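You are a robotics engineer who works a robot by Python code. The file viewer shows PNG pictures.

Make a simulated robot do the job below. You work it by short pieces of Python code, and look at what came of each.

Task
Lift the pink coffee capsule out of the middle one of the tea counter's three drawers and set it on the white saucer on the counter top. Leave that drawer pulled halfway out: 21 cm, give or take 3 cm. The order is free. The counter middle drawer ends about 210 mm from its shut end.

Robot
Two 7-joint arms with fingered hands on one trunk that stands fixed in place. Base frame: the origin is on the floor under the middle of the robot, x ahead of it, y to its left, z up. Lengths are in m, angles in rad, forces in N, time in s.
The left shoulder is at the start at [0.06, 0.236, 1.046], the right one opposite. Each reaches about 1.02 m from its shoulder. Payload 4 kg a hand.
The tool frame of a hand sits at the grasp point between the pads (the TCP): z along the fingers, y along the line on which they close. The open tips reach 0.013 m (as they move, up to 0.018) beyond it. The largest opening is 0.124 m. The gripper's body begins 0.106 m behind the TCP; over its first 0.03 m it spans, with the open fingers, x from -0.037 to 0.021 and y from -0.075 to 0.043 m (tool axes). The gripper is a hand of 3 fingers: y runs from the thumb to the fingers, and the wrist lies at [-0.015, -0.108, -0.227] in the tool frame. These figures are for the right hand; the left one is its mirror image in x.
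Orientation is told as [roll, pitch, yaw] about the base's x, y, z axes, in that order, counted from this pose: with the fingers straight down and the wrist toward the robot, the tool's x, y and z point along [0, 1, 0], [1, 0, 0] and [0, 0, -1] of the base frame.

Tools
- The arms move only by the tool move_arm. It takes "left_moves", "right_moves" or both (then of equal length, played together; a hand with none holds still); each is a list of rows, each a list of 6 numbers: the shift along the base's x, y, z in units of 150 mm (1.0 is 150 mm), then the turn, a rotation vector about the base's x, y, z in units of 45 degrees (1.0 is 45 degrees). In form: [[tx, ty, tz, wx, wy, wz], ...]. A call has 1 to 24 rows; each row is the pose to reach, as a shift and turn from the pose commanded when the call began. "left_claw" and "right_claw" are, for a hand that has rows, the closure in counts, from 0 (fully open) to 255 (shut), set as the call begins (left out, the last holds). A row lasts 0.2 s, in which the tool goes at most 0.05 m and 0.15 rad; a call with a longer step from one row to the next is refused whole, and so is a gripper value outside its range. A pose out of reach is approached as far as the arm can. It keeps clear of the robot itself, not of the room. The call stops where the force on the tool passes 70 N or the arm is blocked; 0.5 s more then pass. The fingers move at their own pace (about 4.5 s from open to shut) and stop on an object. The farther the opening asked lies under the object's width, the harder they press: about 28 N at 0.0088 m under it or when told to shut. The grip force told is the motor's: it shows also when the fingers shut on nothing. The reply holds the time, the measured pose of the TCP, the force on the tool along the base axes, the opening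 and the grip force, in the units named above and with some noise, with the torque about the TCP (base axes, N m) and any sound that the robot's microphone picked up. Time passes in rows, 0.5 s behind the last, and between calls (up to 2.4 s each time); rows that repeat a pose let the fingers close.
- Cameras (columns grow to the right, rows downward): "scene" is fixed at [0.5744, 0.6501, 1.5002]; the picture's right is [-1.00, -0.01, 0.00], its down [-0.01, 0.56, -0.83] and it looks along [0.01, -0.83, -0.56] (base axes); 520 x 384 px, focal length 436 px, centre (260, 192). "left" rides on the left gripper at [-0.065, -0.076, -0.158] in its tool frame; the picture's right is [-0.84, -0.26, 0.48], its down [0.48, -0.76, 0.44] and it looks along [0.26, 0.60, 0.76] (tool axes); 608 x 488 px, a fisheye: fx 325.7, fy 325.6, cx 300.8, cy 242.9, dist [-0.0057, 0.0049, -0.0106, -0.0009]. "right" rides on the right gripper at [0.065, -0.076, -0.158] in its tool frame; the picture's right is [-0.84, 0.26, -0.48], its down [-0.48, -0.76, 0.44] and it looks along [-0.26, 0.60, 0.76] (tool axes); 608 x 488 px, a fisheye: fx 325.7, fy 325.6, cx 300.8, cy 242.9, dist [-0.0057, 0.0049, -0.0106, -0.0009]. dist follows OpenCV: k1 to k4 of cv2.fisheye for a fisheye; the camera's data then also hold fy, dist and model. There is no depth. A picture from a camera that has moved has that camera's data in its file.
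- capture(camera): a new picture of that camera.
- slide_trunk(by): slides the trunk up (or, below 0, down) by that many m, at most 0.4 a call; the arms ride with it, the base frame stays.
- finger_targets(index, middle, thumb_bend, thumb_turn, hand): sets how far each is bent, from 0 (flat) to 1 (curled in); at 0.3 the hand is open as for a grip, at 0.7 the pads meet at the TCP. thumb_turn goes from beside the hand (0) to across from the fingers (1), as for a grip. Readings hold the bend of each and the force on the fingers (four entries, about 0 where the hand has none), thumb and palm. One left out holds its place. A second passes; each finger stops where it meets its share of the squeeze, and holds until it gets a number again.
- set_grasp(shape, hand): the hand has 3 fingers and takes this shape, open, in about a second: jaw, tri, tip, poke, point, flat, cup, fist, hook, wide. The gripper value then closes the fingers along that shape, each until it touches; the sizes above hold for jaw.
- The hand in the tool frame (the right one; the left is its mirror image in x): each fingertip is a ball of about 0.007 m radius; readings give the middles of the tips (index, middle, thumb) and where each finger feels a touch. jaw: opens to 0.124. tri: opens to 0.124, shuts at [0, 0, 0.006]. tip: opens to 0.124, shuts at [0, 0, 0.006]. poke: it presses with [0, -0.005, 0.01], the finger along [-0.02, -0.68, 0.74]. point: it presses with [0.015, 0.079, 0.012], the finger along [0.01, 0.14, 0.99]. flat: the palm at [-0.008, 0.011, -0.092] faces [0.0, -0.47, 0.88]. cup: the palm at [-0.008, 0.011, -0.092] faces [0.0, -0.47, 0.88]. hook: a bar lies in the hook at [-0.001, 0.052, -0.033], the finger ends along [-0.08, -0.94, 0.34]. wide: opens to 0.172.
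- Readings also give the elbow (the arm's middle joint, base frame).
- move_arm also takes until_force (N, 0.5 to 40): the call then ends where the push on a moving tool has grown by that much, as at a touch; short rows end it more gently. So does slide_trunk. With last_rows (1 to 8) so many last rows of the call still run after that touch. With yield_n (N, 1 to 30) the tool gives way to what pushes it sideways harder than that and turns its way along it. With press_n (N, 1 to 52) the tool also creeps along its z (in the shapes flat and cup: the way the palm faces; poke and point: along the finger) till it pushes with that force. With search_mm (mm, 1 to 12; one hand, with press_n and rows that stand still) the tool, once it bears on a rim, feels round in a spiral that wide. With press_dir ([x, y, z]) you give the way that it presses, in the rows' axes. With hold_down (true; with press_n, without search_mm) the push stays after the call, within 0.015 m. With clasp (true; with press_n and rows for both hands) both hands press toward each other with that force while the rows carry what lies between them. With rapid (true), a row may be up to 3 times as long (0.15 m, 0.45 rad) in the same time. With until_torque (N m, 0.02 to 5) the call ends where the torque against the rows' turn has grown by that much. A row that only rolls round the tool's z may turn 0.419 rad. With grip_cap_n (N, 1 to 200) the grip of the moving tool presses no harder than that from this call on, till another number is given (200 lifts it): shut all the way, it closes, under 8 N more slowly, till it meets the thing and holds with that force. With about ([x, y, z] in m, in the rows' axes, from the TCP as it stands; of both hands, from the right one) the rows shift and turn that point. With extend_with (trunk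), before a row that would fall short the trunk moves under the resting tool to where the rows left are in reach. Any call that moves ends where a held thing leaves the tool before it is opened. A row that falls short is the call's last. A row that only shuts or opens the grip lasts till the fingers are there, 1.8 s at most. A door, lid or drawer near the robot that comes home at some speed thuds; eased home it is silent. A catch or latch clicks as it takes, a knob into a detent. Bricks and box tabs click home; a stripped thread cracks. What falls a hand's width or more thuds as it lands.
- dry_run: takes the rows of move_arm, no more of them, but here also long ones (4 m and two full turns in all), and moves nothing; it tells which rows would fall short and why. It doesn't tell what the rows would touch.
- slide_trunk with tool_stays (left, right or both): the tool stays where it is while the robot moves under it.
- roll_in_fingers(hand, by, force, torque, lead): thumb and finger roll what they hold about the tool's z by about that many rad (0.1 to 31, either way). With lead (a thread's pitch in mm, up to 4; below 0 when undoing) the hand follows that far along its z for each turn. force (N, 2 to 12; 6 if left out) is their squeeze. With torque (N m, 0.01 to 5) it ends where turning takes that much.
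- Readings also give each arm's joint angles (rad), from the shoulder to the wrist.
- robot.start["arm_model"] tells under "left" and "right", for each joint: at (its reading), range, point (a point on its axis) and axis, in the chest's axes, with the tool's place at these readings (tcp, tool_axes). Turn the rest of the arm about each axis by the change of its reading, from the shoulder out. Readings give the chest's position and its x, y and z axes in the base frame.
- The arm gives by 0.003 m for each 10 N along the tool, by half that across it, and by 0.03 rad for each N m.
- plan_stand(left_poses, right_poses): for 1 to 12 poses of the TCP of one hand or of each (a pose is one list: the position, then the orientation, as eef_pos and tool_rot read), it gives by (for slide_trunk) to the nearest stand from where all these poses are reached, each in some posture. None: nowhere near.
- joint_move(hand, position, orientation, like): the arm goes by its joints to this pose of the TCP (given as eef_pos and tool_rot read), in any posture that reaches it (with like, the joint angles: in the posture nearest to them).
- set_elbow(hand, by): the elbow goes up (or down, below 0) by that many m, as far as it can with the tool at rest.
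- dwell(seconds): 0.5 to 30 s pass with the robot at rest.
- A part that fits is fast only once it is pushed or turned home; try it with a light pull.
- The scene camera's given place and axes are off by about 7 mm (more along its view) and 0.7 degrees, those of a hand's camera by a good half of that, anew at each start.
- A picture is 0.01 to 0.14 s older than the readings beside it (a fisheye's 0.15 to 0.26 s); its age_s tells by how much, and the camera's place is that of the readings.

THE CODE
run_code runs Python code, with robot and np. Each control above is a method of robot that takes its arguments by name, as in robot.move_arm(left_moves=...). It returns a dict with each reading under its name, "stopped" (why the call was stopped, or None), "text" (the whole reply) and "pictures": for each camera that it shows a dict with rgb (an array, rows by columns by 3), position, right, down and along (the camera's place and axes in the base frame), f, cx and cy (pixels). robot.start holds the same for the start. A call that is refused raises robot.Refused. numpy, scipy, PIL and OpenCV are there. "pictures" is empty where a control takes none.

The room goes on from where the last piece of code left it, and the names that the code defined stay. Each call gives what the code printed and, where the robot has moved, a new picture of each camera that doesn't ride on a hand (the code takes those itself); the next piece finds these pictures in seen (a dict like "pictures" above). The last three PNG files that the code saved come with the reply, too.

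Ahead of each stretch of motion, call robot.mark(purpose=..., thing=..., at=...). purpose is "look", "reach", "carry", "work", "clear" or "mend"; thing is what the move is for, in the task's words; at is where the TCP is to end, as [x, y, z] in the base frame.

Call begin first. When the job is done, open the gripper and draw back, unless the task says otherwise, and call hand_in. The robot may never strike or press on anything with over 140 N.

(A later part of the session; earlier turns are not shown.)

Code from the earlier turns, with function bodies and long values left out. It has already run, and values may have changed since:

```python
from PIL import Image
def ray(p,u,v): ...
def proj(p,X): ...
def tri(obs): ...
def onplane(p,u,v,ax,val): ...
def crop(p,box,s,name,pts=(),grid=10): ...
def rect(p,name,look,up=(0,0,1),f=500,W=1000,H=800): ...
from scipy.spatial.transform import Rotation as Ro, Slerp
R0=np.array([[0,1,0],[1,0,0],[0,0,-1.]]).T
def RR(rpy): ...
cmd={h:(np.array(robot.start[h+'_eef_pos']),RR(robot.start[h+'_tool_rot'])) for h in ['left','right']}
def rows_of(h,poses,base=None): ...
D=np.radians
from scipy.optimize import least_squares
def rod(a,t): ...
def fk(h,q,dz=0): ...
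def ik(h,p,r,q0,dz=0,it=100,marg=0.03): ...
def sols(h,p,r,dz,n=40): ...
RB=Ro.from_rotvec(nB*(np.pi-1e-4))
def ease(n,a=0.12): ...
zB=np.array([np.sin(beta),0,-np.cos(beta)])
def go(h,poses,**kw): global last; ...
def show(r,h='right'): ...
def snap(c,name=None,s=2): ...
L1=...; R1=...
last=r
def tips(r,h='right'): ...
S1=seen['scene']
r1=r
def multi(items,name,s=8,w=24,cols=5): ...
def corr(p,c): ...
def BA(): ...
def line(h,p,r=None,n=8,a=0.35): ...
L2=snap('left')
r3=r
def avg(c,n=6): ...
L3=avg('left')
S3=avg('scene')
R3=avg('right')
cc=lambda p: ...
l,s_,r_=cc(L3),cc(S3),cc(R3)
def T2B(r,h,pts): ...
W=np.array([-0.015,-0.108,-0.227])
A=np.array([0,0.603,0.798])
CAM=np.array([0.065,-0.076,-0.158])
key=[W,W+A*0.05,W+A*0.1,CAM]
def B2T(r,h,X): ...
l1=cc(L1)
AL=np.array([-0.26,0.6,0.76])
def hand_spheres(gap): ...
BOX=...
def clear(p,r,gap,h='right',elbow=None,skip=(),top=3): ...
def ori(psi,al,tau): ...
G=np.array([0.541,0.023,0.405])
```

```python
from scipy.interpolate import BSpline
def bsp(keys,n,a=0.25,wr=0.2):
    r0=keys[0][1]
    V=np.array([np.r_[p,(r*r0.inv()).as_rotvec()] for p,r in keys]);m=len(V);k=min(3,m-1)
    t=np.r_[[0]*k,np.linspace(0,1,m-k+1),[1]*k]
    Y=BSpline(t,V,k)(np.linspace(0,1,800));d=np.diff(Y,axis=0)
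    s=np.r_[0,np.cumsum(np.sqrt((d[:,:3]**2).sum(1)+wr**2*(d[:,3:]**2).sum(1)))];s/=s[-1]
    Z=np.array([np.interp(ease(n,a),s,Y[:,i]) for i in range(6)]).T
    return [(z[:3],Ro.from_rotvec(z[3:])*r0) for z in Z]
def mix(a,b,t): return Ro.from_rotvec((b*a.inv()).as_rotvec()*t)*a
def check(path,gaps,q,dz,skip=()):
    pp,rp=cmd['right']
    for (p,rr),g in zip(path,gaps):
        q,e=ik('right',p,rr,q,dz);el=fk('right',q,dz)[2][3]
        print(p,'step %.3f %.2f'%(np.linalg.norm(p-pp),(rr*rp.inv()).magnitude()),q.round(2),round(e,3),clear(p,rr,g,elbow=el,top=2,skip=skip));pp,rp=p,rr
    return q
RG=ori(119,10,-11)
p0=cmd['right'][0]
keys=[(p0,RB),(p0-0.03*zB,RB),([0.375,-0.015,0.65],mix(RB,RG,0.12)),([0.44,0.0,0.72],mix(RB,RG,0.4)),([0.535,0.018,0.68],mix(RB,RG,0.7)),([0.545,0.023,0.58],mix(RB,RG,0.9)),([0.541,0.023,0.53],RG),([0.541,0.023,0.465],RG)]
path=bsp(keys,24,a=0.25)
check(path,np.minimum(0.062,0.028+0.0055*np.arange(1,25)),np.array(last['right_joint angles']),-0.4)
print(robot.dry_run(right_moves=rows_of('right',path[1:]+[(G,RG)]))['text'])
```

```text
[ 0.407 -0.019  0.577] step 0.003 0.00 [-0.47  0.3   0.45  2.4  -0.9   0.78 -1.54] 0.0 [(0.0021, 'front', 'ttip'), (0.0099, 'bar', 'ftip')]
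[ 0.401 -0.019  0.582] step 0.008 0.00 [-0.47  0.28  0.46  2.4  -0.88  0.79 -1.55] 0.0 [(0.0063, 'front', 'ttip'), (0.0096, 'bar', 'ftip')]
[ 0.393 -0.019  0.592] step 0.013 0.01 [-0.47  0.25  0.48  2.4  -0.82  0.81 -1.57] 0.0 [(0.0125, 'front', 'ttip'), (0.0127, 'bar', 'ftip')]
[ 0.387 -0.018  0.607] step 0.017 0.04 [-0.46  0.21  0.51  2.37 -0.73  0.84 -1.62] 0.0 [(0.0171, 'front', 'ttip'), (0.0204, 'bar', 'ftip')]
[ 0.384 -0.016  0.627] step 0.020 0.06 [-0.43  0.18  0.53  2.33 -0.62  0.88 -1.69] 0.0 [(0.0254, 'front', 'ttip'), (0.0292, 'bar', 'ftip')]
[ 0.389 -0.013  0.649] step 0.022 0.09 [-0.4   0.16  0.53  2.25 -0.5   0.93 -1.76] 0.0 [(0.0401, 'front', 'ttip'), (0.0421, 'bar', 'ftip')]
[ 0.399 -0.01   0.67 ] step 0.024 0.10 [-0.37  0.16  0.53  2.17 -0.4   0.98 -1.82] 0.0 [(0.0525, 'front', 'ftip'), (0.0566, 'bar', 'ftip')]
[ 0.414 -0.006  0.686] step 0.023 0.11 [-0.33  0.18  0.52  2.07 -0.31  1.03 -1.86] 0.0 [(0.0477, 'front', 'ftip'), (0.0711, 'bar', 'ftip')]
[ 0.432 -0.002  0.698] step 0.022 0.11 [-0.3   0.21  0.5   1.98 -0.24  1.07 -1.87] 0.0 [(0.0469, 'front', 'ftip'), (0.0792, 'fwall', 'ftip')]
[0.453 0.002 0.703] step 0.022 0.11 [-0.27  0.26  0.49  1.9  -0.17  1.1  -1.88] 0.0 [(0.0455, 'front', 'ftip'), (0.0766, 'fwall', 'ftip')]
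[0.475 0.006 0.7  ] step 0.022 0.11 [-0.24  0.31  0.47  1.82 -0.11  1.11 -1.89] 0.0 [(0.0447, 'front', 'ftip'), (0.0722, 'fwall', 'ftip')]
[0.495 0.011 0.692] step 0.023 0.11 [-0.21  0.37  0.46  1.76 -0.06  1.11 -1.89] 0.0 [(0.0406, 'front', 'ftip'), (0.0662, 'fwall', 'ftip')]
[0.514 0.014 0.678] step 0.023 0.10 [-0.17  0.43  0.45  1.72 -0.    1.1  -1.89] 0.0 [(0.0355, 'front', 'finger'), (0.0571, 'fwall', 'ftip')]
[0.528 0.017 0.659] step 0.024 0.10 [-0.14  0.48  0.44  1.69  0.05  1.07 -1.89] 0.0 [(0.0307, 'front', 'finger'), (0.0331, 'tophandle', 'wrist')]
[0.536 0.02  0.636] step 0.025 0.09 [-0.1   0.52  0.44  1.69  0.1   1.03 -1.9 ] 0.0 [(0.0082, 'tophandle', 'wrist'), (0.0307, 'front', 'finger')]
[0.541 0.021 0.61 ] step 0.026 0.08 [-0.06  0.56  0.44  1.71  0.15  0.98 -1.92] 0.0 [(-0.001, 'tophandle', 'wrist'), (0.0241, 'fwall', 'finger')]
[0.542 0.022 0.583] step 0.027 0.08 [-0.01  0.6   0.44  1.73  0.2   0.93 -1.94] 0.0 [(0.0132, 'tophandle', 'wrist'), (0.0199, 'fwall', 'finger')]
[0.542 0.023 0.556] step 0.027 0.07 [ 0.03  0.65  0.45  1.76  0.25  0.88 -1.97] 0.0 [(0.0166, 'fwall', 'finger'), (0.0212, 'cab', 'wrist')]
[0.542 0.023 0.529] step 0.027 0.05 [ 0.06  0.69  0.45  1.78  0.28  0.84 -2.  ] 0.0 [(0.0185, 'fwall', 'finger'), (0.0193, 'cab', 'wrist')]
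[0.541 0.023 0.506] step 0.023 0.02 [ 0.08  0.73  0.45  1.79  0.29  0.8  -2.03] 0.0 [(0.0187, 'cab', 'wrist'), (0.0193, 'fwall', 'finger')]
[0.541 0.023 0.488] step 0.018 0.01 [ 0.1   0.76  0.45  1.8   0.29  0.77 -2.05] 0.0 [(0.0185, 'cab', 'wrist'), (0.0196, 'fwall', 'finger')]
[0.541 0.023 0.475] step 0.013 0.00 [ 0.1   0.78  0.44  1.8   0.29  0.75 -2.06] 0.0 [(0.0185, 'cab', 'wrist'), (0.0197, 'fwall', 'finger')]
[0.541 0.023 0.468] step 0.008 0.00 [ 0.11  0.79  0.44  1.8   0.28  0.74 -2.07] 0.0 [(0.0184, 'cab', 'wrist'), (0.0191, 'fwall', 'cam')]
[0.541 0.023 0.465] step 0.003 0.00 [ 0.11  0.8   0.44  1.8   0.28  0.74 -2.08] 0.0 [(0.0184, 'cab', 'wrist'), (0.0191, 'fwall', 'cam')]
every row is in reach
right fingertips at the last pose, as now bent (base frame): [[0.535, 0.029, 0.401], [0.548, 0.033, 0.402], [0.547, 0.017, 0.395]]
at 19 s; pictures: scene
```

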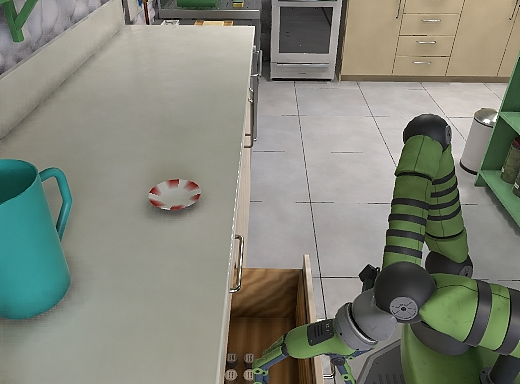

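```python
from scipy.optimize import minimize
def optpath(keys,free,gap,want=0.03,extra=None,wl=1.0):
    r0=keys[0][1];V0=np.array([np.r_[p,(r*r0.inv()).as_rotvec()*0.2] for p,r in keys]);m=len(V0)
    t=np.r_[[0]*3,np.linspace(0,1,m-2),[1]*3];Bm=BSpline(t,np.eye(m),3)(np.linspace(0,1,60))
    Sp,N=hand_spheres(gap)
    if extra is not None: Sp=np.r_[Sp,extra]
    loc=(r0.as_matrix()@R0@Sp[:,:3].T).T
    bx=[(np.array(v[0]),np.array(v[1])) for k,v in BOX.items() if not k.startswith('cap')]
    def res(v):
        V=V0.copy();V[free]=v.reshape(-1,6);Y=Bm@V
        X=Y[:,None,:3]+np.einsum('nij,kj->nki',Ro.from_rotvec(Y[:,3:]/0.2).as_matrix(),loc)
        o=[]
        for lo,hi in bx:
            d=np.maximum(lo-X,X-hi);dd=np.linalg.norm(np.maximum(d,0),axis=2)+np.minimum(d.max(2),0)-Sp[:,3]
            o.append(np.maximum(want-dd.min(1),0)*4)
        o.append(np.diff(V,axis=0).ravel()*0.5*wl);o.append(np.diff(V,2,axis=0).ravel()*0.5*wl)
        return np.concatenate(o)
    s=least_squares(res,V0[free].ravel(),max_nfev=40)
    V=V0.copy();V[free]=s.x.reshape(-1,6)
    return [(v[:3],Ro.from_rotvec(v[3:]/0.2)*r0) for v in V]
keys2=optpath(keys,[2,3,4,5,6],0.06)
for p,rr in keys2: print(p,np.degrees(rr.as_euler('xyz')))
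path=bsp(keys2,24,a=0.25)
check(path,np.minimum(0.06,0.028+0.0055*np.arange(1,25)),np.array(last['right_joint angles']),-0.4);
```

```text
[ 0.409 -0.019  0.576] [ -0.005  55.    179.991]
[ 0.385 -0.019  0.593] [ -0.005  55.    179.991]
[ 0.313 -0.015  0.625] [-13.364  50.021 159.811]
[ 0.363 -0.008  0.667] [-22.119  36.301 141.092]
[ 0.454 -0.001  0.694] [-23.901  20.11  127.425]
[0.533 0.007 0.667] [-21.642   6.683 117.681]
[0.567 0.015 0.578] [-17.375  -2.316 113.557]
[0.541 0.023 0.465] [-11. -10. 119.]
[ 0.407 -0.019  0.577] step 0.003 0.00 [-0.47  0.29  0.45  2.4  -0.9   0.78 -1.54] 0.0 [(0.0023, 'front', 'ttip'), (0.0099, 'bar', 'ftip')]
[ 0.4   -0.019  0.582] step 0.009 0.00 [-0.47  0.28  0.46  2.4  -0.88  0.79 -1.54] 0.0 [(0.0078, 'front', 'ttip'), (0.0108, 'bar', 'ftip')]
[ 0.388 -0.019  0.589] step 0.014 0.02 [-0.48  0.25  0.48  2.41 -0.83  0.8  -1.54] 0.0 [(0.018, 'front', 'ttip'), (0.0186, 'bar', 'ftip')]
[ 0.372 -0.018  0.599] step 0.018 0.04 [-0.49  0.21  0.51  2.42 -0.77  0.81 -1.53] 0.0 [(0.0319, 'front', 'ttip'), (0.0329, 'bar', 'ttip')]
[ 0.354 -0.017  0.61 ] step 0.022 0.07 [-0.49  0.16  0.54  2.43 -0.68  0.81 -1.53] 0.0 [(0.0485, 'front', 'ttip'), (0.0493, 'bar', 'ttip')]
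[ 0.338 -0.015  0.625] step 0.022 0.11 [-0.48  0.1   0.56  2.41 -0.55  0.81 -1.53] 0.0 [(0.0654, 'front', 'ttip'), (0.069, 'bar', 'ttip')]
[ 0.34  -0.012  0.643] step 0.018 0.14 [-0.45  0.06  0.55  2.37 -0.42  0.8  -1.58] 0.0 [(0.0699, 'front', 'ttip'), (0.0773, 'bar', 'ftip')]
[ 0.357 -0.009  0.658] step 0.022 0.13 [-0.4   0.05  0.52  2.3  -0.32  0.81 -1.63] 0.0 [(0.0634, 'front', 'ttip'), (0.0724, 'bar', 'ftip')]
[ 0.379 -0.007  0.669] step 0.025 0.11 [-0.36  0.07  0.49  2.23 -0.23  0.82 -1.68] 0.0 [(0.057, 'front', 'ttip'), (0.0685, 'bar', 'ftip')]
[ 0.404 -0.005  0.678] step 0.026 0.11 [-0.32  0.1   0.46  2.16 -0.16  0.82 -1.72] 0.0 [(0.0497, 'front', 'ftip'), (0.0681, 'bar', 'ftip')]
[ 0.43  -0.002  0.683] step 0.027 0.11 [-0.28  0.14  0.44  2.09 -0.09  0.83 -1.75] 0.0 [(0.0376, 'front', 'ftip'), (0.0699, 'fwall', 'ftip')]
[ 0.457 -0.     0.685] step 0.027 0.10 [-0.24  0.18  0.42  2.02 -0.03  0.84 -1.77] 0.0 [(0.0307, 'front', 'ftip'), (0.0609, 'fwall', 'ftip')]
[0.483 0.002 0.68 ] step 0.027 0.10 [-0.2   0.24  0.4   1.95  0.04  0.83 -1.79] 0.0 [(0.0294, 'front', 'ftip'), (0.0559, 'fwall', 'ftip')]
[0.508 0.005 0.668] step 0.028 0.10 [-0.16  0.31  0.39  1.9   0.1   0.82 -1.81] 0.0 [(0.0289, 'front', 'finger'), (0.0489, 'fwall', 'ftip')]
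[0.529 0.008 0.648] step 0.029 0.09 [-0.12  0.37  0.38  1.86  0.15  0.8  -1.83] 0.0 [(0.0345, 'front', 'finger'), (0.0422, 'fwall', 'finger')]
[0.544 0.011 0.622] step 0.030 0.08 [-0.08  0.44  0.38  1.84  0.2   0.77 -1.87] 0.0 [(0.0373, 'tophandle', 'wrist'), (0.0379, 'fwall', 'finger')]
[0.552 0.013 0.591] step 0.032 0.06 [-0.04  0.51  0.39  1.83  0.24  0.75 -1.91] 0.0 [(0.0298, 'tophandle', 'wrist'), (0.035, 'fwall', 'finger')]
[0.554 0.016 0.56 ] step 0.032 0.06 [-0.    0.58  0.4   1.83  0.27  0.74 -1.96] 0.0 [(0.0295, 'fwall', 'finger'), (0.0418, 'front', 'finger')]
[0.552 0.018 0.53 ] step 0.029 0.05 [ 0.03  0.64  0.41  1.82  0.29  0.73 -2.  ] 0.0 [(0.0281, 'fwall', 'finger'), (0.0335, 'cab', 'wrist')]
[0.549 0.02  0.507] step 0.024 0.04 [ 0.06  0.7   0.41  1.82  0.3   0.73 -2.04] 0.0 [(0.0266, 'fwall', 'finger'), (0.0273, 'cab', 'wrist')]
[0.546 0.021 0.488] step 0.019 0.03 [ 0.07  0.74  0.42  1.81  0.3   0.74 -2.06] 0.0 [(0.0232, 'cab', 'wrist'), (0.0237, 'fwall', 'cam')]
[0.543 0.022 0.475] step 0.013 0.02 [ 0.08  0.77  0.42  1.81  0.31  0.74 -2.08] 0.0 [(0.0194, 'fwall', 'cam'), (0.0204, 'cab', 'wrist')]
[0.542 0.023 0.468] step 0.008 0.01 [ 0.09  0.79  0.42  1.8   0.31  0.74 -2.09] 0.0 [(0.0189, 'cab', 'wrist'), (0.0189, 'fwall', 'cam')]
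[0.541 0.023 0.465] step 0.003 0.00 [ 0.09  0.79  0.42  1.8   0.31  0.74 -2.09] 0.0 [(0.0184, 'cab', 'wrist'), (0.0191, 'fwall', 'cam')]
at 19 s; pictures: none, as the robot has not moved
```

```python
keys3=list(keys2);keys3[2]=(np.array([0.378,-0.016,0.64]),RR(D([-8,52,167])))
keys3=optpath(keys3,[3,4,5,6],0.06)
for p,rr in keys3: print(p,np.degrees(rr.as_euler('xyz')))
path=bsp(keys3,24,a=0.25)
check(path,np.minimum(0.06,0.028+0.0055*np.arange(1,25)),np.array(last['right_joint angles']),-0.4);
print(robot.dry_run(right_moves=rows_of('right',path))['text'])
```

```text
[ 0.409 -0.019  0.576] [ -0.005  55.    179.991]
[ 0.385 -0.019  0.593] [ -0.005  55.    179.991]
[ 0.378 -0.016  0.64 ] [ -8.  52. 167.]
[ 0.392 -0.009  0.687] [-19.241  41.06  146.54 ]
[ 0.468 -0.002  0.7  ] [-23.44   25.254 130.751]
[0.539 0.006 0.663] [-22.33   10.773 119.831]
[0.569 0.015 0.574] [-18.058  -0.152 114.81 ]
[0.541 0.023 0.465] [-11. -10. 119.]
[ 0.407 -0.019  0.577] step 0.003 0.00 [-0.47  0.3   0.45  2.4  -0.9   0.78 -1.54] 0.0 [(0.0021, 'front', 'ttip'), (0.0099, 'bar', 'ftip')]
[ 0.401 -0.019  0.582] step 0.008 0.00 [-0.47  0.28  0.46  2.4  -0.88  0.79 -1.54] 0.0 [(0.0066, 'front', 'ttip'), (0.0097, 'bar', 'ftip')]
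[ 0.393 -0.019  0.592] step 0.013 0.01 [-0.47  0.25  0.48  2.4  -0.83  0.81 -1.56] 0.0 [(0.0132, 'bar', 'ftip'), (0.0133, 'front', 'ttip')]
[ 0.385 -0.018  0.607] step 0.017 0.04 [-0.47  0.21  0.5   2.39 -0.76  0.83 -1.58] 0.0 [(0.0189, 'front', 'ttip'), (0.0211, 'bar', 'ftip')]
[ 0.382 -0.017  0.627] step 0.020 0.07 [-0.46  0.17  0.52  2.35 -0.66  0.86 -1.62] 0.0 [(0.0283, 'front', 'ttip'), (0.0299, 'bar', 'ftip')]
[ 0.383 -0.015  0.648] step 0.021 0.10 [-0.43  0.14  0.53  2.3  -0.56  0.88 -1.65] 0.0 [(0.0431, 'bar', 'ftip'), (0.0435, 'front', 'ttip')]
[ 0.389 -0.012  0.667] step 0.020 0.12 [-0.4   0.11  0.52  2.24 -0.45  0.9  -1.68] 0.0 [(0.0568, 'bar', 'ftip'), (0.0569, 'front', 'ttip')]
[ 0.402 -0.009  0.681] step 0.019 0.13 [-0.37  0.11  0.51  2.17 -0.36  0.9  -1.7 ] 0.0 [(0.0511, 'front', 'ftip'), (0.0668, 'bar', 'ftip')]
[ 0.42  -0.007  0.689] step 0.021 0.12 [-0.33  0.13  0.48  2.11 -0.28  0.9  -1.72] 0.0 [(0.0434, 'front', 'ftip'), (0.0739, 'bar', 'finger')]
[ 0.442 -0.004  0.693] step 0.022 0.11 [-0.29  0.16  0.46  2.04 -0.22  0.9  -1.73] 0.0 [(0.0369, 'front', 'ftip'), (0.069, 'fwall', 'ftip')]
[ 0.465 -0.002  0.692] step 0.023 0.11 [-0.26  0.2   0.45  1.98 -0.15  0.89 -1.74] 0.0 [(0.0347, 'front', 'ftip'), (0.0628, 'fwall', 'ftip')]
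[0.488 0.001 0.686] step 0.024 0.11 [-0.22  0.25  0.43  1.93 -0.09  0.87 -1.76] 0.0 [(0.0326, 'front', 'ftip'), (0.0582, 'fwall', 'ftip')]
[0.509 0.003 0.674] step 0.025 0.10 [-0.18  0.3   0.42  1.89 -0.03  0.85 -1.77] 0.0 [(0.0288, 'front', 'finger'), (0.0514, 'fwall', 'ftip')]
[0.527 0.006 0.657] step 0.026 0.09 [-0.14  0.36  0.41  1.86  0.03  0.82 -1.79] 0.0 [(0.0324, 'front', 'finger'), (0.0431, 'fwall', 'finger')]
[0.542 0.009 0.634] step 0.027 0.08 [-0.1   0.42  0.41  1.84  0.08  0.79 -1.81] 0.0 [(0.0371, 'front', 'finger'), (0.0382, 'fwall', 'finger')]
[0.552 0.011 0.608] step 0.028 0.07 [-0.06  0.48  0.42  1.83  0.13  0.76 -1.85] 0.0 [(0.032, 'tophandle', 'wrist'), (0.0364, 'fwall', 'finger')]
[0.556 0.014 0.58 ] step 0.029 0.07 [-0.02  0.54  0.43  1.83  0.17  0.74 -1.89] 0.0 [(0.031, 'fwall', 'finger'), (0.0316, 'tophandle', 'wrist')]
[0.556 0.016 0.551] step 0.029 0.06 [ 0.02  0.61  0.44  1.82  0.2   0.73 -1.93] 0.0 [(0.029, 'fwall', 'finger'), (0.041, 'cab', 'wrist')]
[0.553 0.018 0.524] step 0.027 0.05 [ 0.06  0.66  0.45  1.82  0.22  0.72 -1.97] 0.0 [(0.0272, 'fwall', 'finger'), (0.0327, 'cab', 'wrist')]
[0.549 0.02  0.503] step 0.022 0.04 [ 0.09  0.71  0.46  1.82  0.24  0.72 -2.  ] 0.0 [(0.0263, 'fwall', 'palm'), (0.0269, 'cab', 'wrist')]
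[0.546 0.021 0.486] step 0.017 0.03 [ 0.11  0.75  0.46  1.81  0.25  0.73 -2.02] 0.0 [(0.0229, 'cab', 'wrist'), (0.0232, 'fwall', 'cam')]
[0.543 0.022 0.474] step 0.012 0.02 [ 0.12  0.78  0.47  1.81  0.25  0.73 -2.04] 0.0 [(0.0194, 'fwall', 'cam'), (0.0204, 'cab', 'wrist')]
[0.542 0.023 0.467] step 0.007 0.01 [ 0.13  0.8   0.47  1.8   0.25  0.73 -2.05] 0.0 [(0.0189, 'cab', 'wrist'), (0.0189, 'fwall', 'cam')]
[0.541 0.023 0.465] step 0.002 0.00 [ 0.13  0.8   0.47  1.8   0.25  0.74 -2.05] 0.0 [(0.0184, 'cab', 'wrist'), (0.0191, 'fwall', 'cam')]
every row is in reach
right fingertips at the last pose, as now bent (base frame): [[0.535, 0.029, 0.461], [0.548, 0.033, 0.462], [0.547, 0.017, 0.455]]
at 19 s; pictures: scene
```

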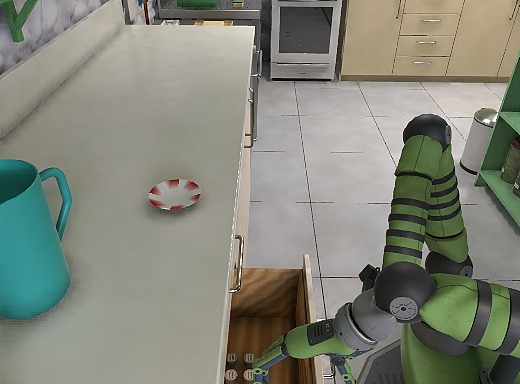

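```python
robot.mark(purpose='clear',thing='handle of the middle drawer',at=list(cmd['right'][0]))
r=go('right',[cmd['right']],right_claw=202);show(r)
if r['right_finger_gap']>0.02 and max(r['right_finger forces'])<1:
    robot.mark(purpose='reach',thing='pink coffee capsule',at=list(G))
    r=go('right',path,right_claw=133);show(r)
r4=r
R4=avg('right');L4=avg('left')
for p,n in [(R4,'a.png'),(L4,'b.png')]: Image.fromarray(p['rgb']).resize((1216,976),Image.LANCZOS).save(n)
```

```text
time_s: 21.4
right_eef_pos: [0.4086, -0.0194, 0.5761]
right_tool_rot: [0.007, 0.957, -3.139]
right_wrist_force: [-1.2, 0.2, -1.0]
right_mean force: [-0.63, -0.43, 0.27]
right_torque: [0.03, 0.0, -0.01]
right_finger_gap: 0.0273
right_finger_force: 0.0
right_shape: jaw
right_bend: [0.62, 0.61, 0.61, 1.0]
right_finger forces: [0.0, 0.1, 0.0, 0.0, 1.4, 0.0]
right_fingertips: [[0.0081, 0.0202, 0.0054], [-0.0092, 0.0207, 0.0052], [-0.0004, -0.021, 0.008]]
right_touch: [-, -, [0.0032, -0.0306, 0.0118]]
right_joint angles: [-0.466, 0.3, 0.45, 2.389, -0.899, 0.792, -1.543]
right_elbow: [0.1886, -0.2835, 1.0223]
right joints allow a turn about the tool's z of: [0.698, -2.443]
trunk travel left (down, up): [-0.009, 0.581]
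chest position: [0.0003, 0.0013, 0.6459]
chest axes: [[1.0, 0.0, -0.0009], [0.0, 1.0, -0.0005], [0.0009, 0.0005, 1.0]]
stopped: None
at 21 s; pictures: scene, a.png, b.png
```

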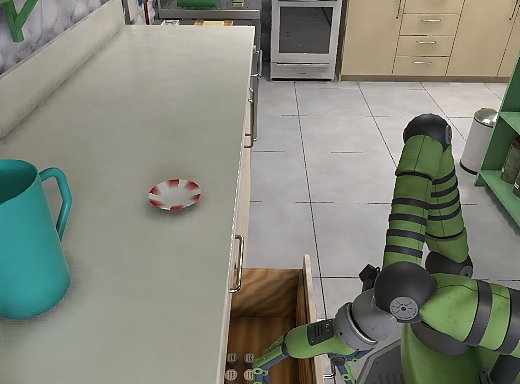

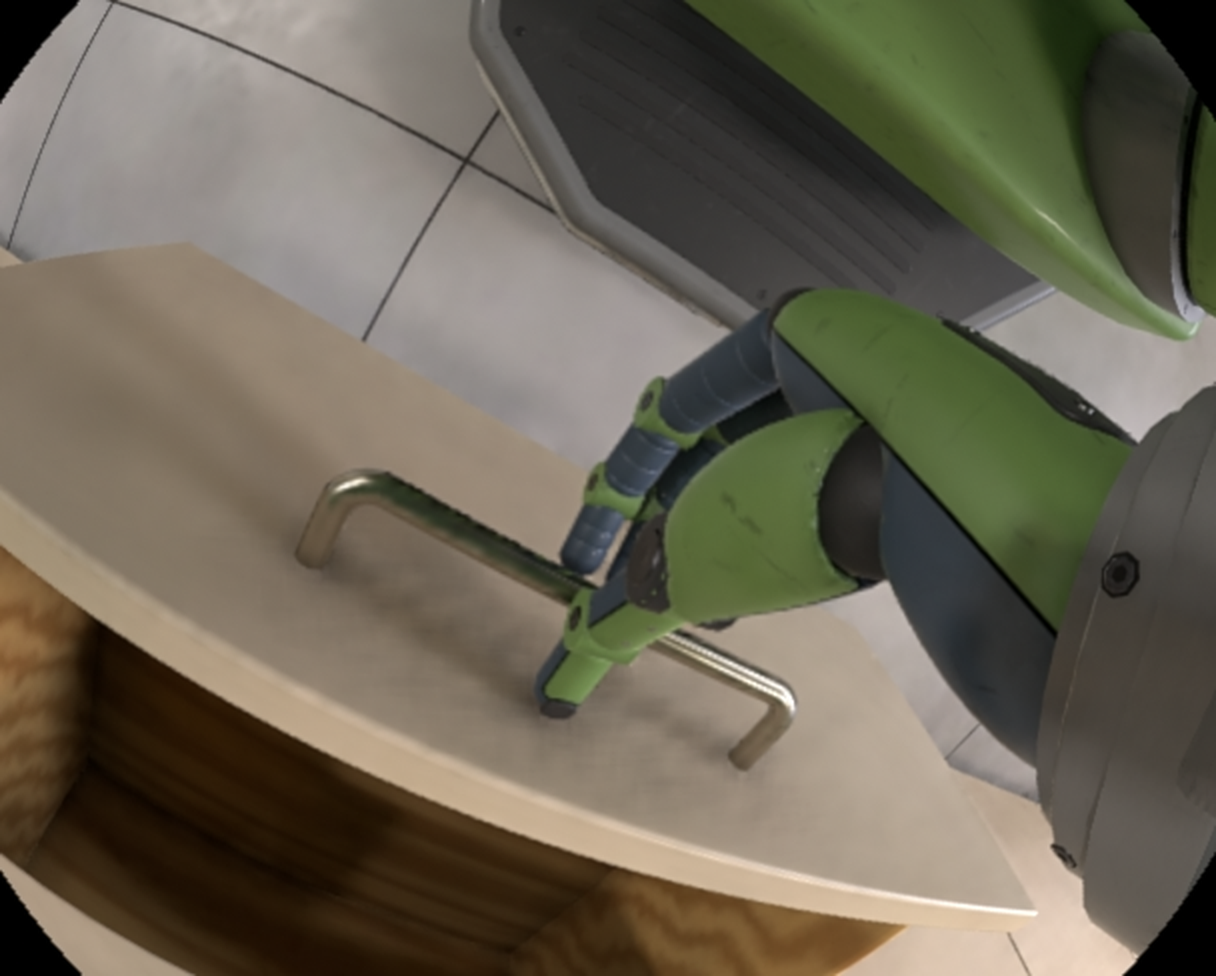

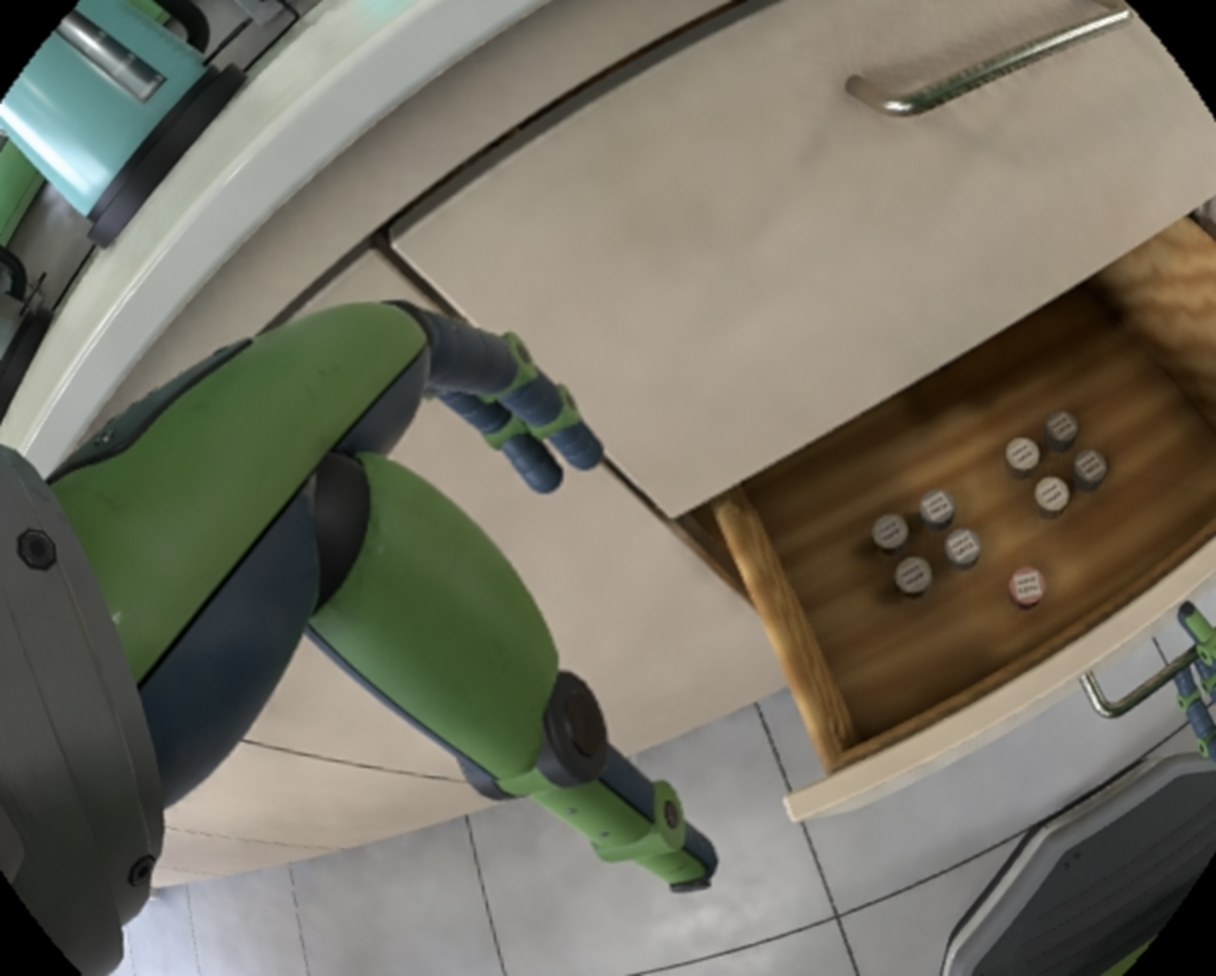

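```python
def ease(n,a=0.12):
    a0,a1=(a,a) if np.isscalar(a) else a
    t=np.linspace(0,1,2001);v=np.minimum(1,np.minimum(t/a0,(1-t)/a1));s=np.cumsum(v);s=(s-s[0])/(s[-1]-s[0])
    return np.interp(np.arange(1,n+1)/n,t,s)
path=bsp(keys3,24,a=(0.08,0.3))
robot.mark(purpose='reach',thing='pink coffee capsule',at=list(G))
r=go('right',path,right_claw=133);show(r)
r4=r
R4=avg('right');L4=avg('left')
for p,n in [(R4,'a.png'),(L4,'b.png')]: Image.fromarray(p['rgb']).resize((1216,976),Image.LANCZOS).save(n)
```

```text
time_s: 26.7
right_eef_pos: [0.5402, 0.0235, 0.4654]
right_tool_rot: [-0.188, -0.177, 2.075]
right_wrist_force: [-0.9, -0.6, -0.2]
right_torque: [0.01, 0.03, 0.01]
right_finger_gap: 0.0588
right_finger_force: 0.0
right_shape: jaw
right_bend: [0.51, 0.51, 0.51, 1.0]
right_finger forces: [0.0, 0.0, 0.1, 0.1, 0.1, 0.0]
right_fingertips: [[0.0078, 0.0366, 0.0052], [-0.0088, 0.0359, 0.0053], [-0.0001, -0.0378, 0.0065]]
right_joint angles: [0.126, 0.799, 0.466, 1.803, 0.255, 0.738, -2.049]
right_elbow: [0.3672, -0.3435, 0.876]
right joints allow a turn about the tool's z of: [6.283, -2.443]
trunk travel left (down, up): [-0.009, 0.581]
chest position: [0.0008, 0.0012, 0.646]
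chest axes: [[1.0, 0.0, -0.0017], [0.0, 1.0, -0.0003], [0.0017, 0.0003, 1.0]]
stopped: None
at 27 s; pictures: scene, a.png, b.png
```

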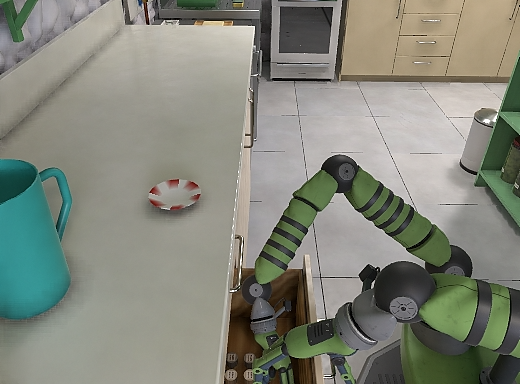

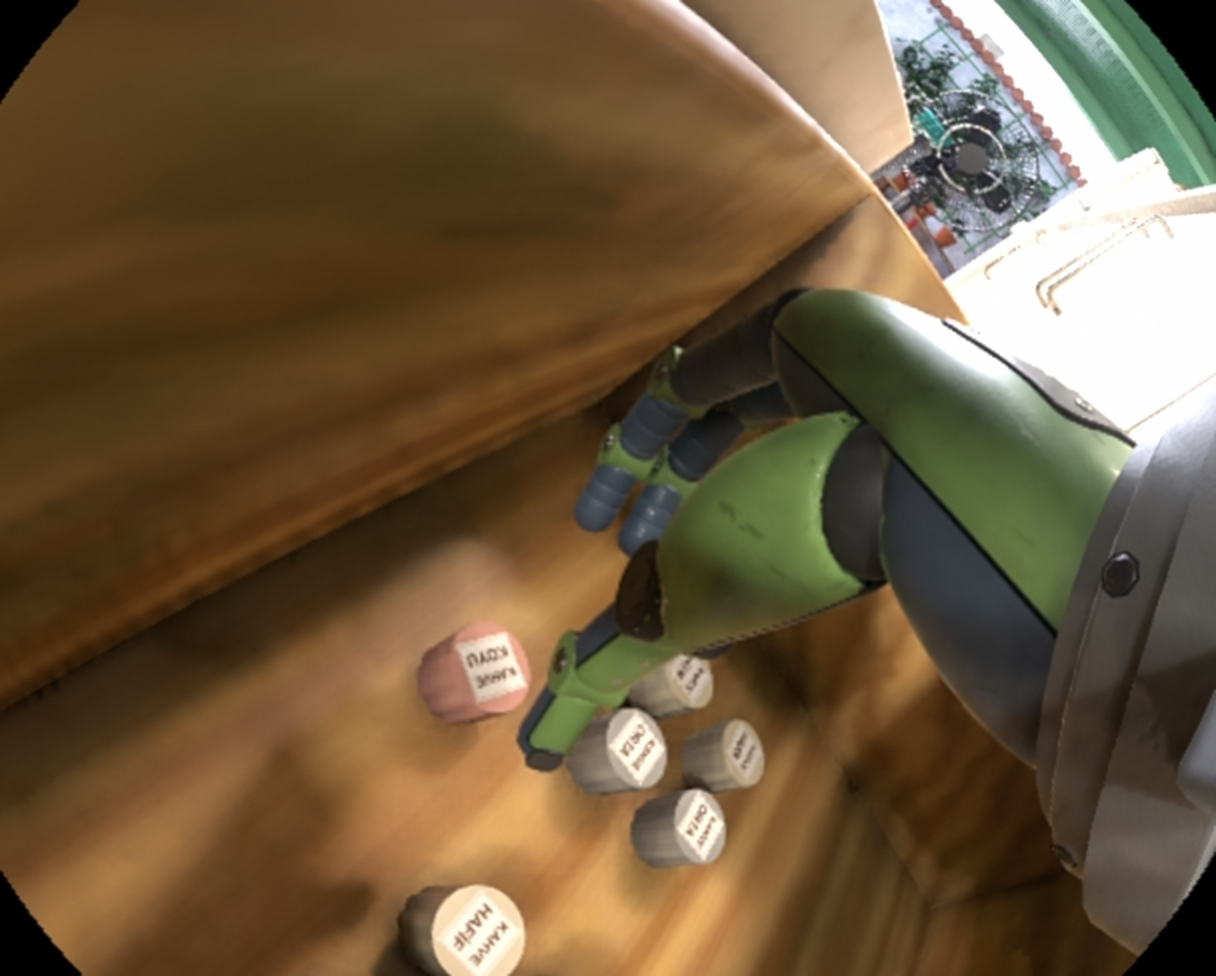

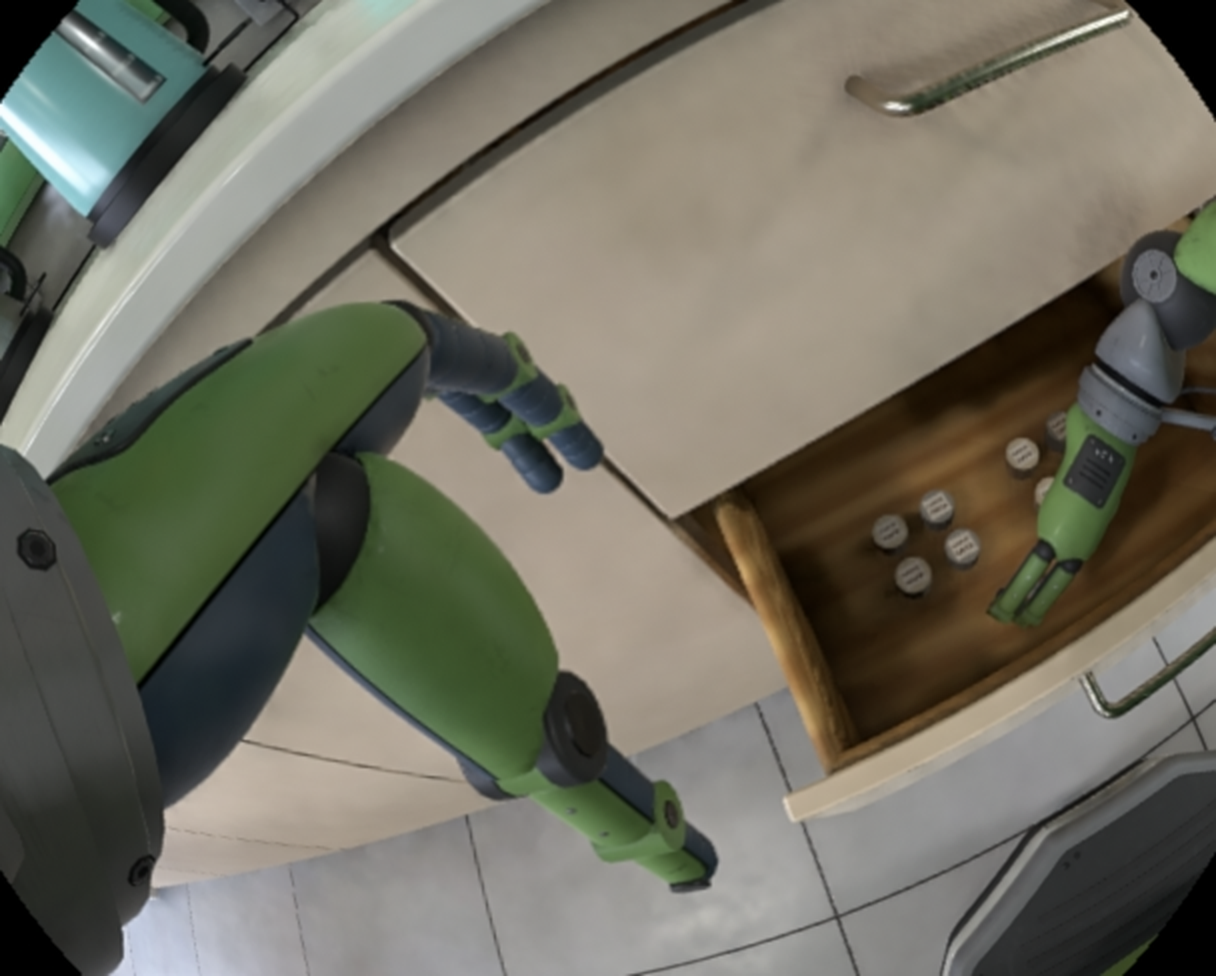

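```python
r4c=cc(R4)
def circ(c,rad,n=16): return [np.array(c)+rad*np.array([np.cos(a),np.sin(a),0]) for a in np.linspace(0,2*np.pi,n,endpoint=False)]
for a,b in [((513,292),(244.7,333)),((480.7,272.3),(318.3,373.7)),((467.8,252.5),(350,413)),((444.5,265),(371.7,377)),((525.4,245.9),(238.8,466.7))]:
    print(tri([(l,*a),(r4c,*b)]))
Ct=tri([(l,513,292),(r4c,244.7,333)])[0]
crop(R4,(195,295,285,380),12,'a.png',[proj(r4c,x) for x in [Ct]+circ(Ct,0.018)+circ(Ct-[0,0,0.03],0.015)])
crop(R4,(270,310,400,445),8,'b.png')
S4=avg('scene');crop(S4,(215,255,335,384),8,'c.png')
```

```text
(array([0.54 , 0.024, 0.413]), [0.0006, 0.0006])
(array([0.605, 0.058, 0.412]), [0.0007, 0.0007])
(array([0.653, 0.059, 0.411]), [0.0007, 0.0007])
(array([0.655, 0.111, 0.411]), [0.0002, 0.0002])
(array([ 0.602, -0.046,  0.413]), [0.0015, 0.0015])
at 27 s; pictures: a.png, b.png, c.png
```

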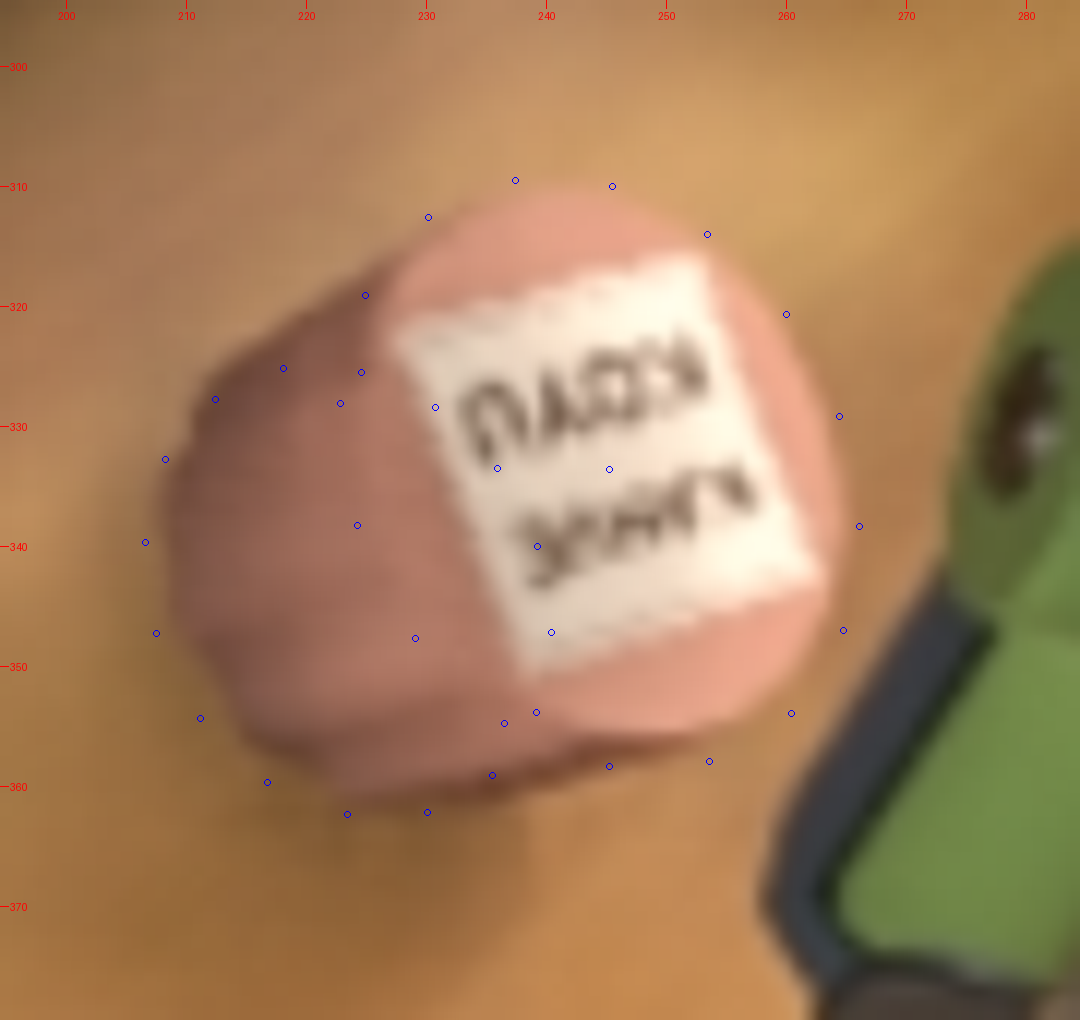

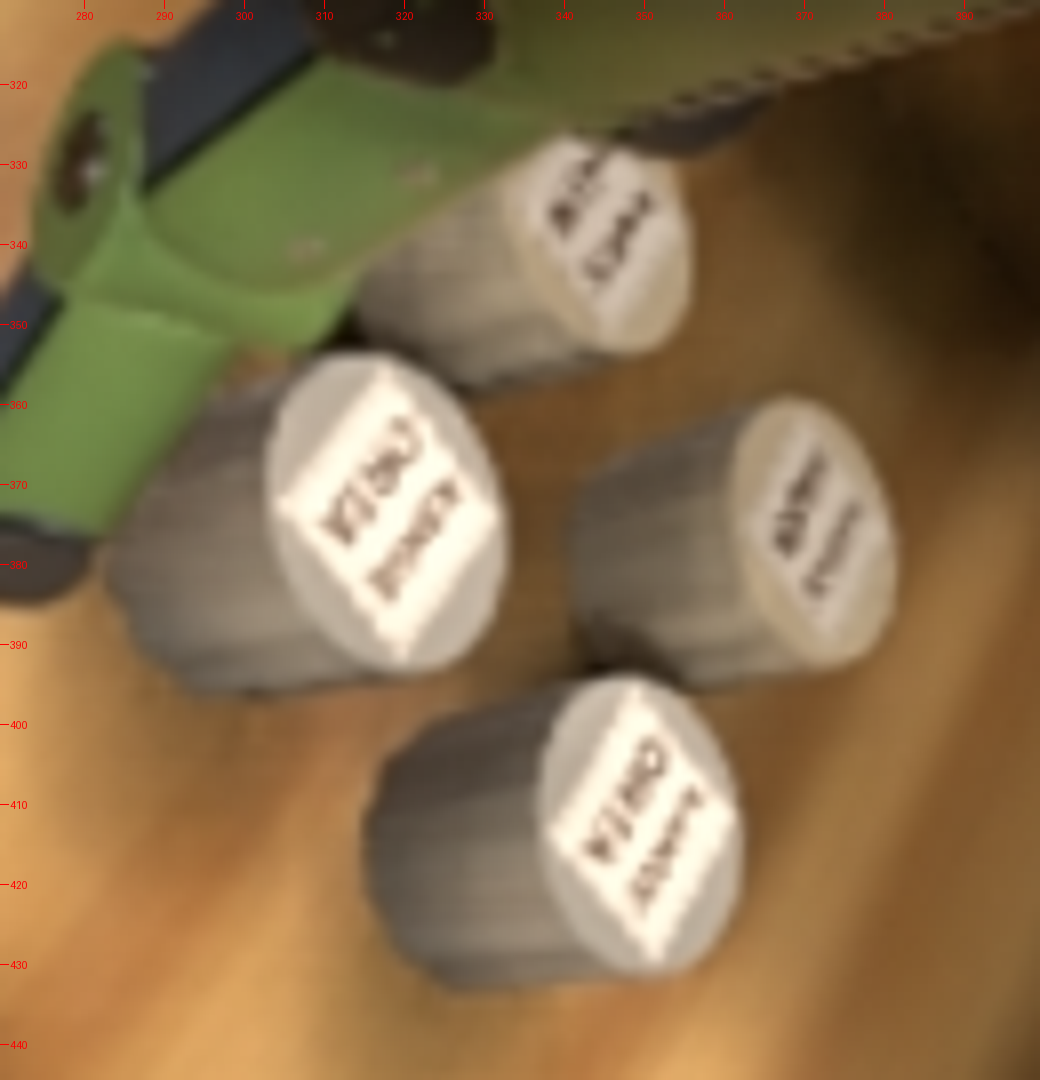

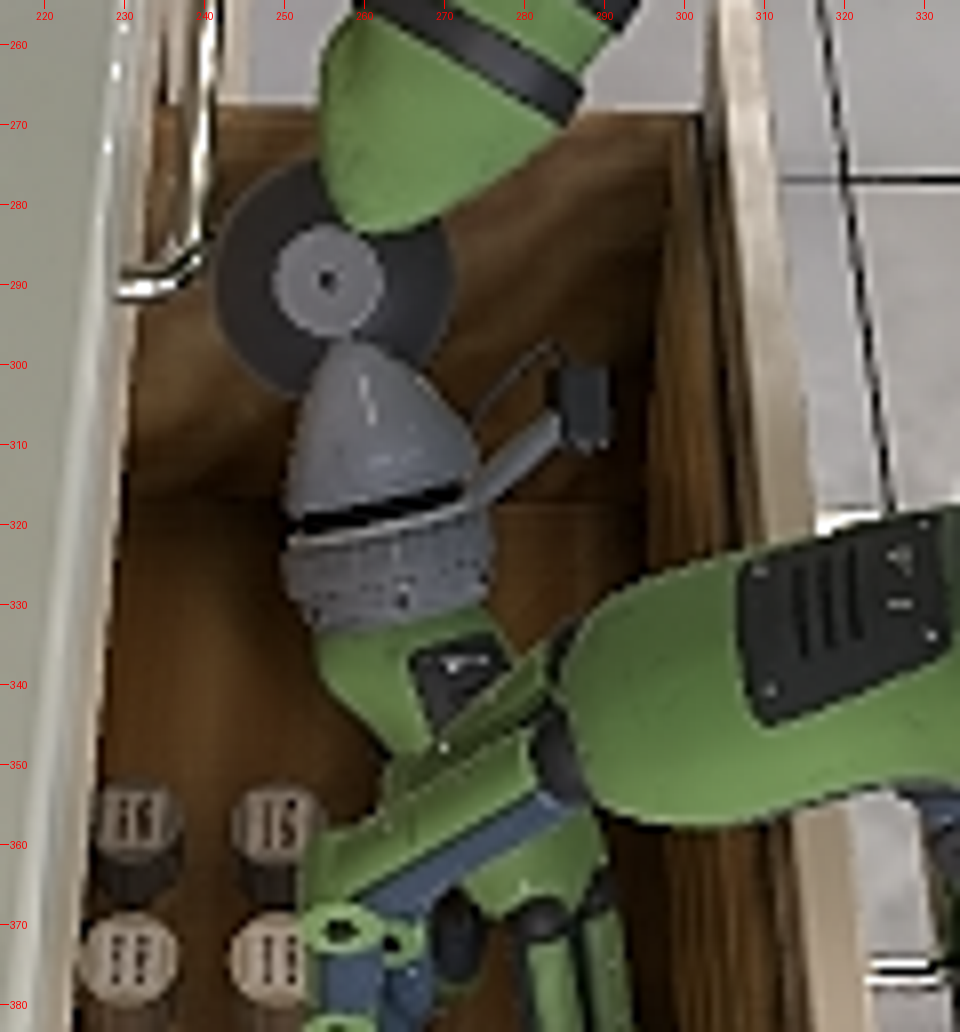

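```python
RG2=ori(119,4,-7.5)
G=np.array([0.5412,0.0215,0.4065])
Mt=RG2.as_matrix()@R0
print(G+(Mt@np.array(r4['right_fingertips']).T).T)
pth=line('right',G,RG2,n=7,a=(0.3,0.55))
cl=min(clear(p,rr,0.059)[0] for p,rr in pth);print(cl)
if cl[0]>0.012:
    robot.mark(purpose='reach',thing='pink coffee capsule',at=list(G))
    r=go('right',pth);show(r)
    R5=avg('right',3);r5=r
    crop(R5,(200,220,380,400),5,'a.png',[proj(cc(R5),x) for x in [Ct]+circ(Ct,0.017)])
    if r['stopped'] is None and max(r['right_finger forces'])<1 and np.linalg.norm(r['right_wrist_force'])<3:
        r=go('right',[cmd['right']],right_claw=255,grip_cap_n=8);show(r)
        R6=avg('right',3);r6=r
        crop(R6,(200,220,380,400),5,'b.png',[proj(cc(R6),x) for x in [Ct]+circ(Ct,0.017)])
```

```text
[[ 0.517  0.05   0.403]
 [ 0.532  0.058  0.405]
 [ 0.56  -0.011  0.397]]
(0.0168, 'cab', 'wrist')
time_s: 28.8
right_eef_pos: [0.5402, 0.0213, 0.4061]
right_tool_rot: [-0.125, -0.076, 2.076]
right_wrist_force: [-0.3, -0.7, 0.8]
right_torque: [-0.03, -0.02, 0.03]
right_finger_gap: 0.0588
right_finger_force: 0.1
right_shape: jaw
right_bend: [0.51, 0.51, 0.51, 1.0]
right_finger forces: [0.0, 0.0, 0.0, 0.0, 0.0, 0.1]
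right_fingertips: [[0.0078, 0.0366, 0.0052], [-0.0088, 0.0359, 0.0053], [-0.0001, -0.0378, 0.0065]]
right_joint angles: [0.038, 0.883, 0.367, 1.775, 0.164, 0.686, -1.986]
right_elbow: [0.3872, -0.3124, 0.8568]
right joints allow a turn about the tool's z of: [6.283, -2.269]
trunk travel left (down, up): [-0.009, 0.581]
chest position: [0.0008, 0.0012, 0.646]
chest axes: [[1.0, 0.0, -0.0017], [0.0, 1.0, -0.0004], [0.0017, 0.0004, 1.0]]
stopped: None
time_s: 30.8
right_eef_pos: [0.5409, 0.022, 0.4059]
right_tool_rot: [-0.125, -0.076, 2.076]
right_wrist_force: [-1.2, -0.5, 1.0]
right_mean force: [0.08, -0.13, 0.36]
right_torque: [0.02, 0.0, 0.01]
right_finger_gap: 0.0351
right_finger_force: 6.0
right_shape: jaw
right_bend: [0.6, 0.59, 0.58, 1.0]
right_finger forces: [4.2, 3.1, 0.0, 0.0, 6.9, 0.0]
right_fingertips: [[0.0082, 0.0225, 0.0057], [-0.0094, 0.0252, 0.0045], [-0.0003, -0.0243, 0.0078]]
right_touch: [[0.0056, 0.0188, 0.0045], [-0.0063, 0.0199, 0.004], [0.0015, -0.011, -0.0082]]
right_joint angles: [0.038, 0.885, 0.367, 1.772, 0.164, 0.688, -1.984]
right_elbow: [0.3918, -0.3131, 0.8576]
right joints allow a turn about the tool's z of: [6.283, -2.269]
trunk travel left (down, up): [-0.009, 0.581]
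chest position: [0.0008, 0.0012, 0.646]
chest axes: [[1.0, 0.0, -0.0017], [0.0, 1.0, -0.0004], [0.0017, 0.0004, 1.0]]
stopped: None
at 31 s; pictures: scene, a.png, b.png
```

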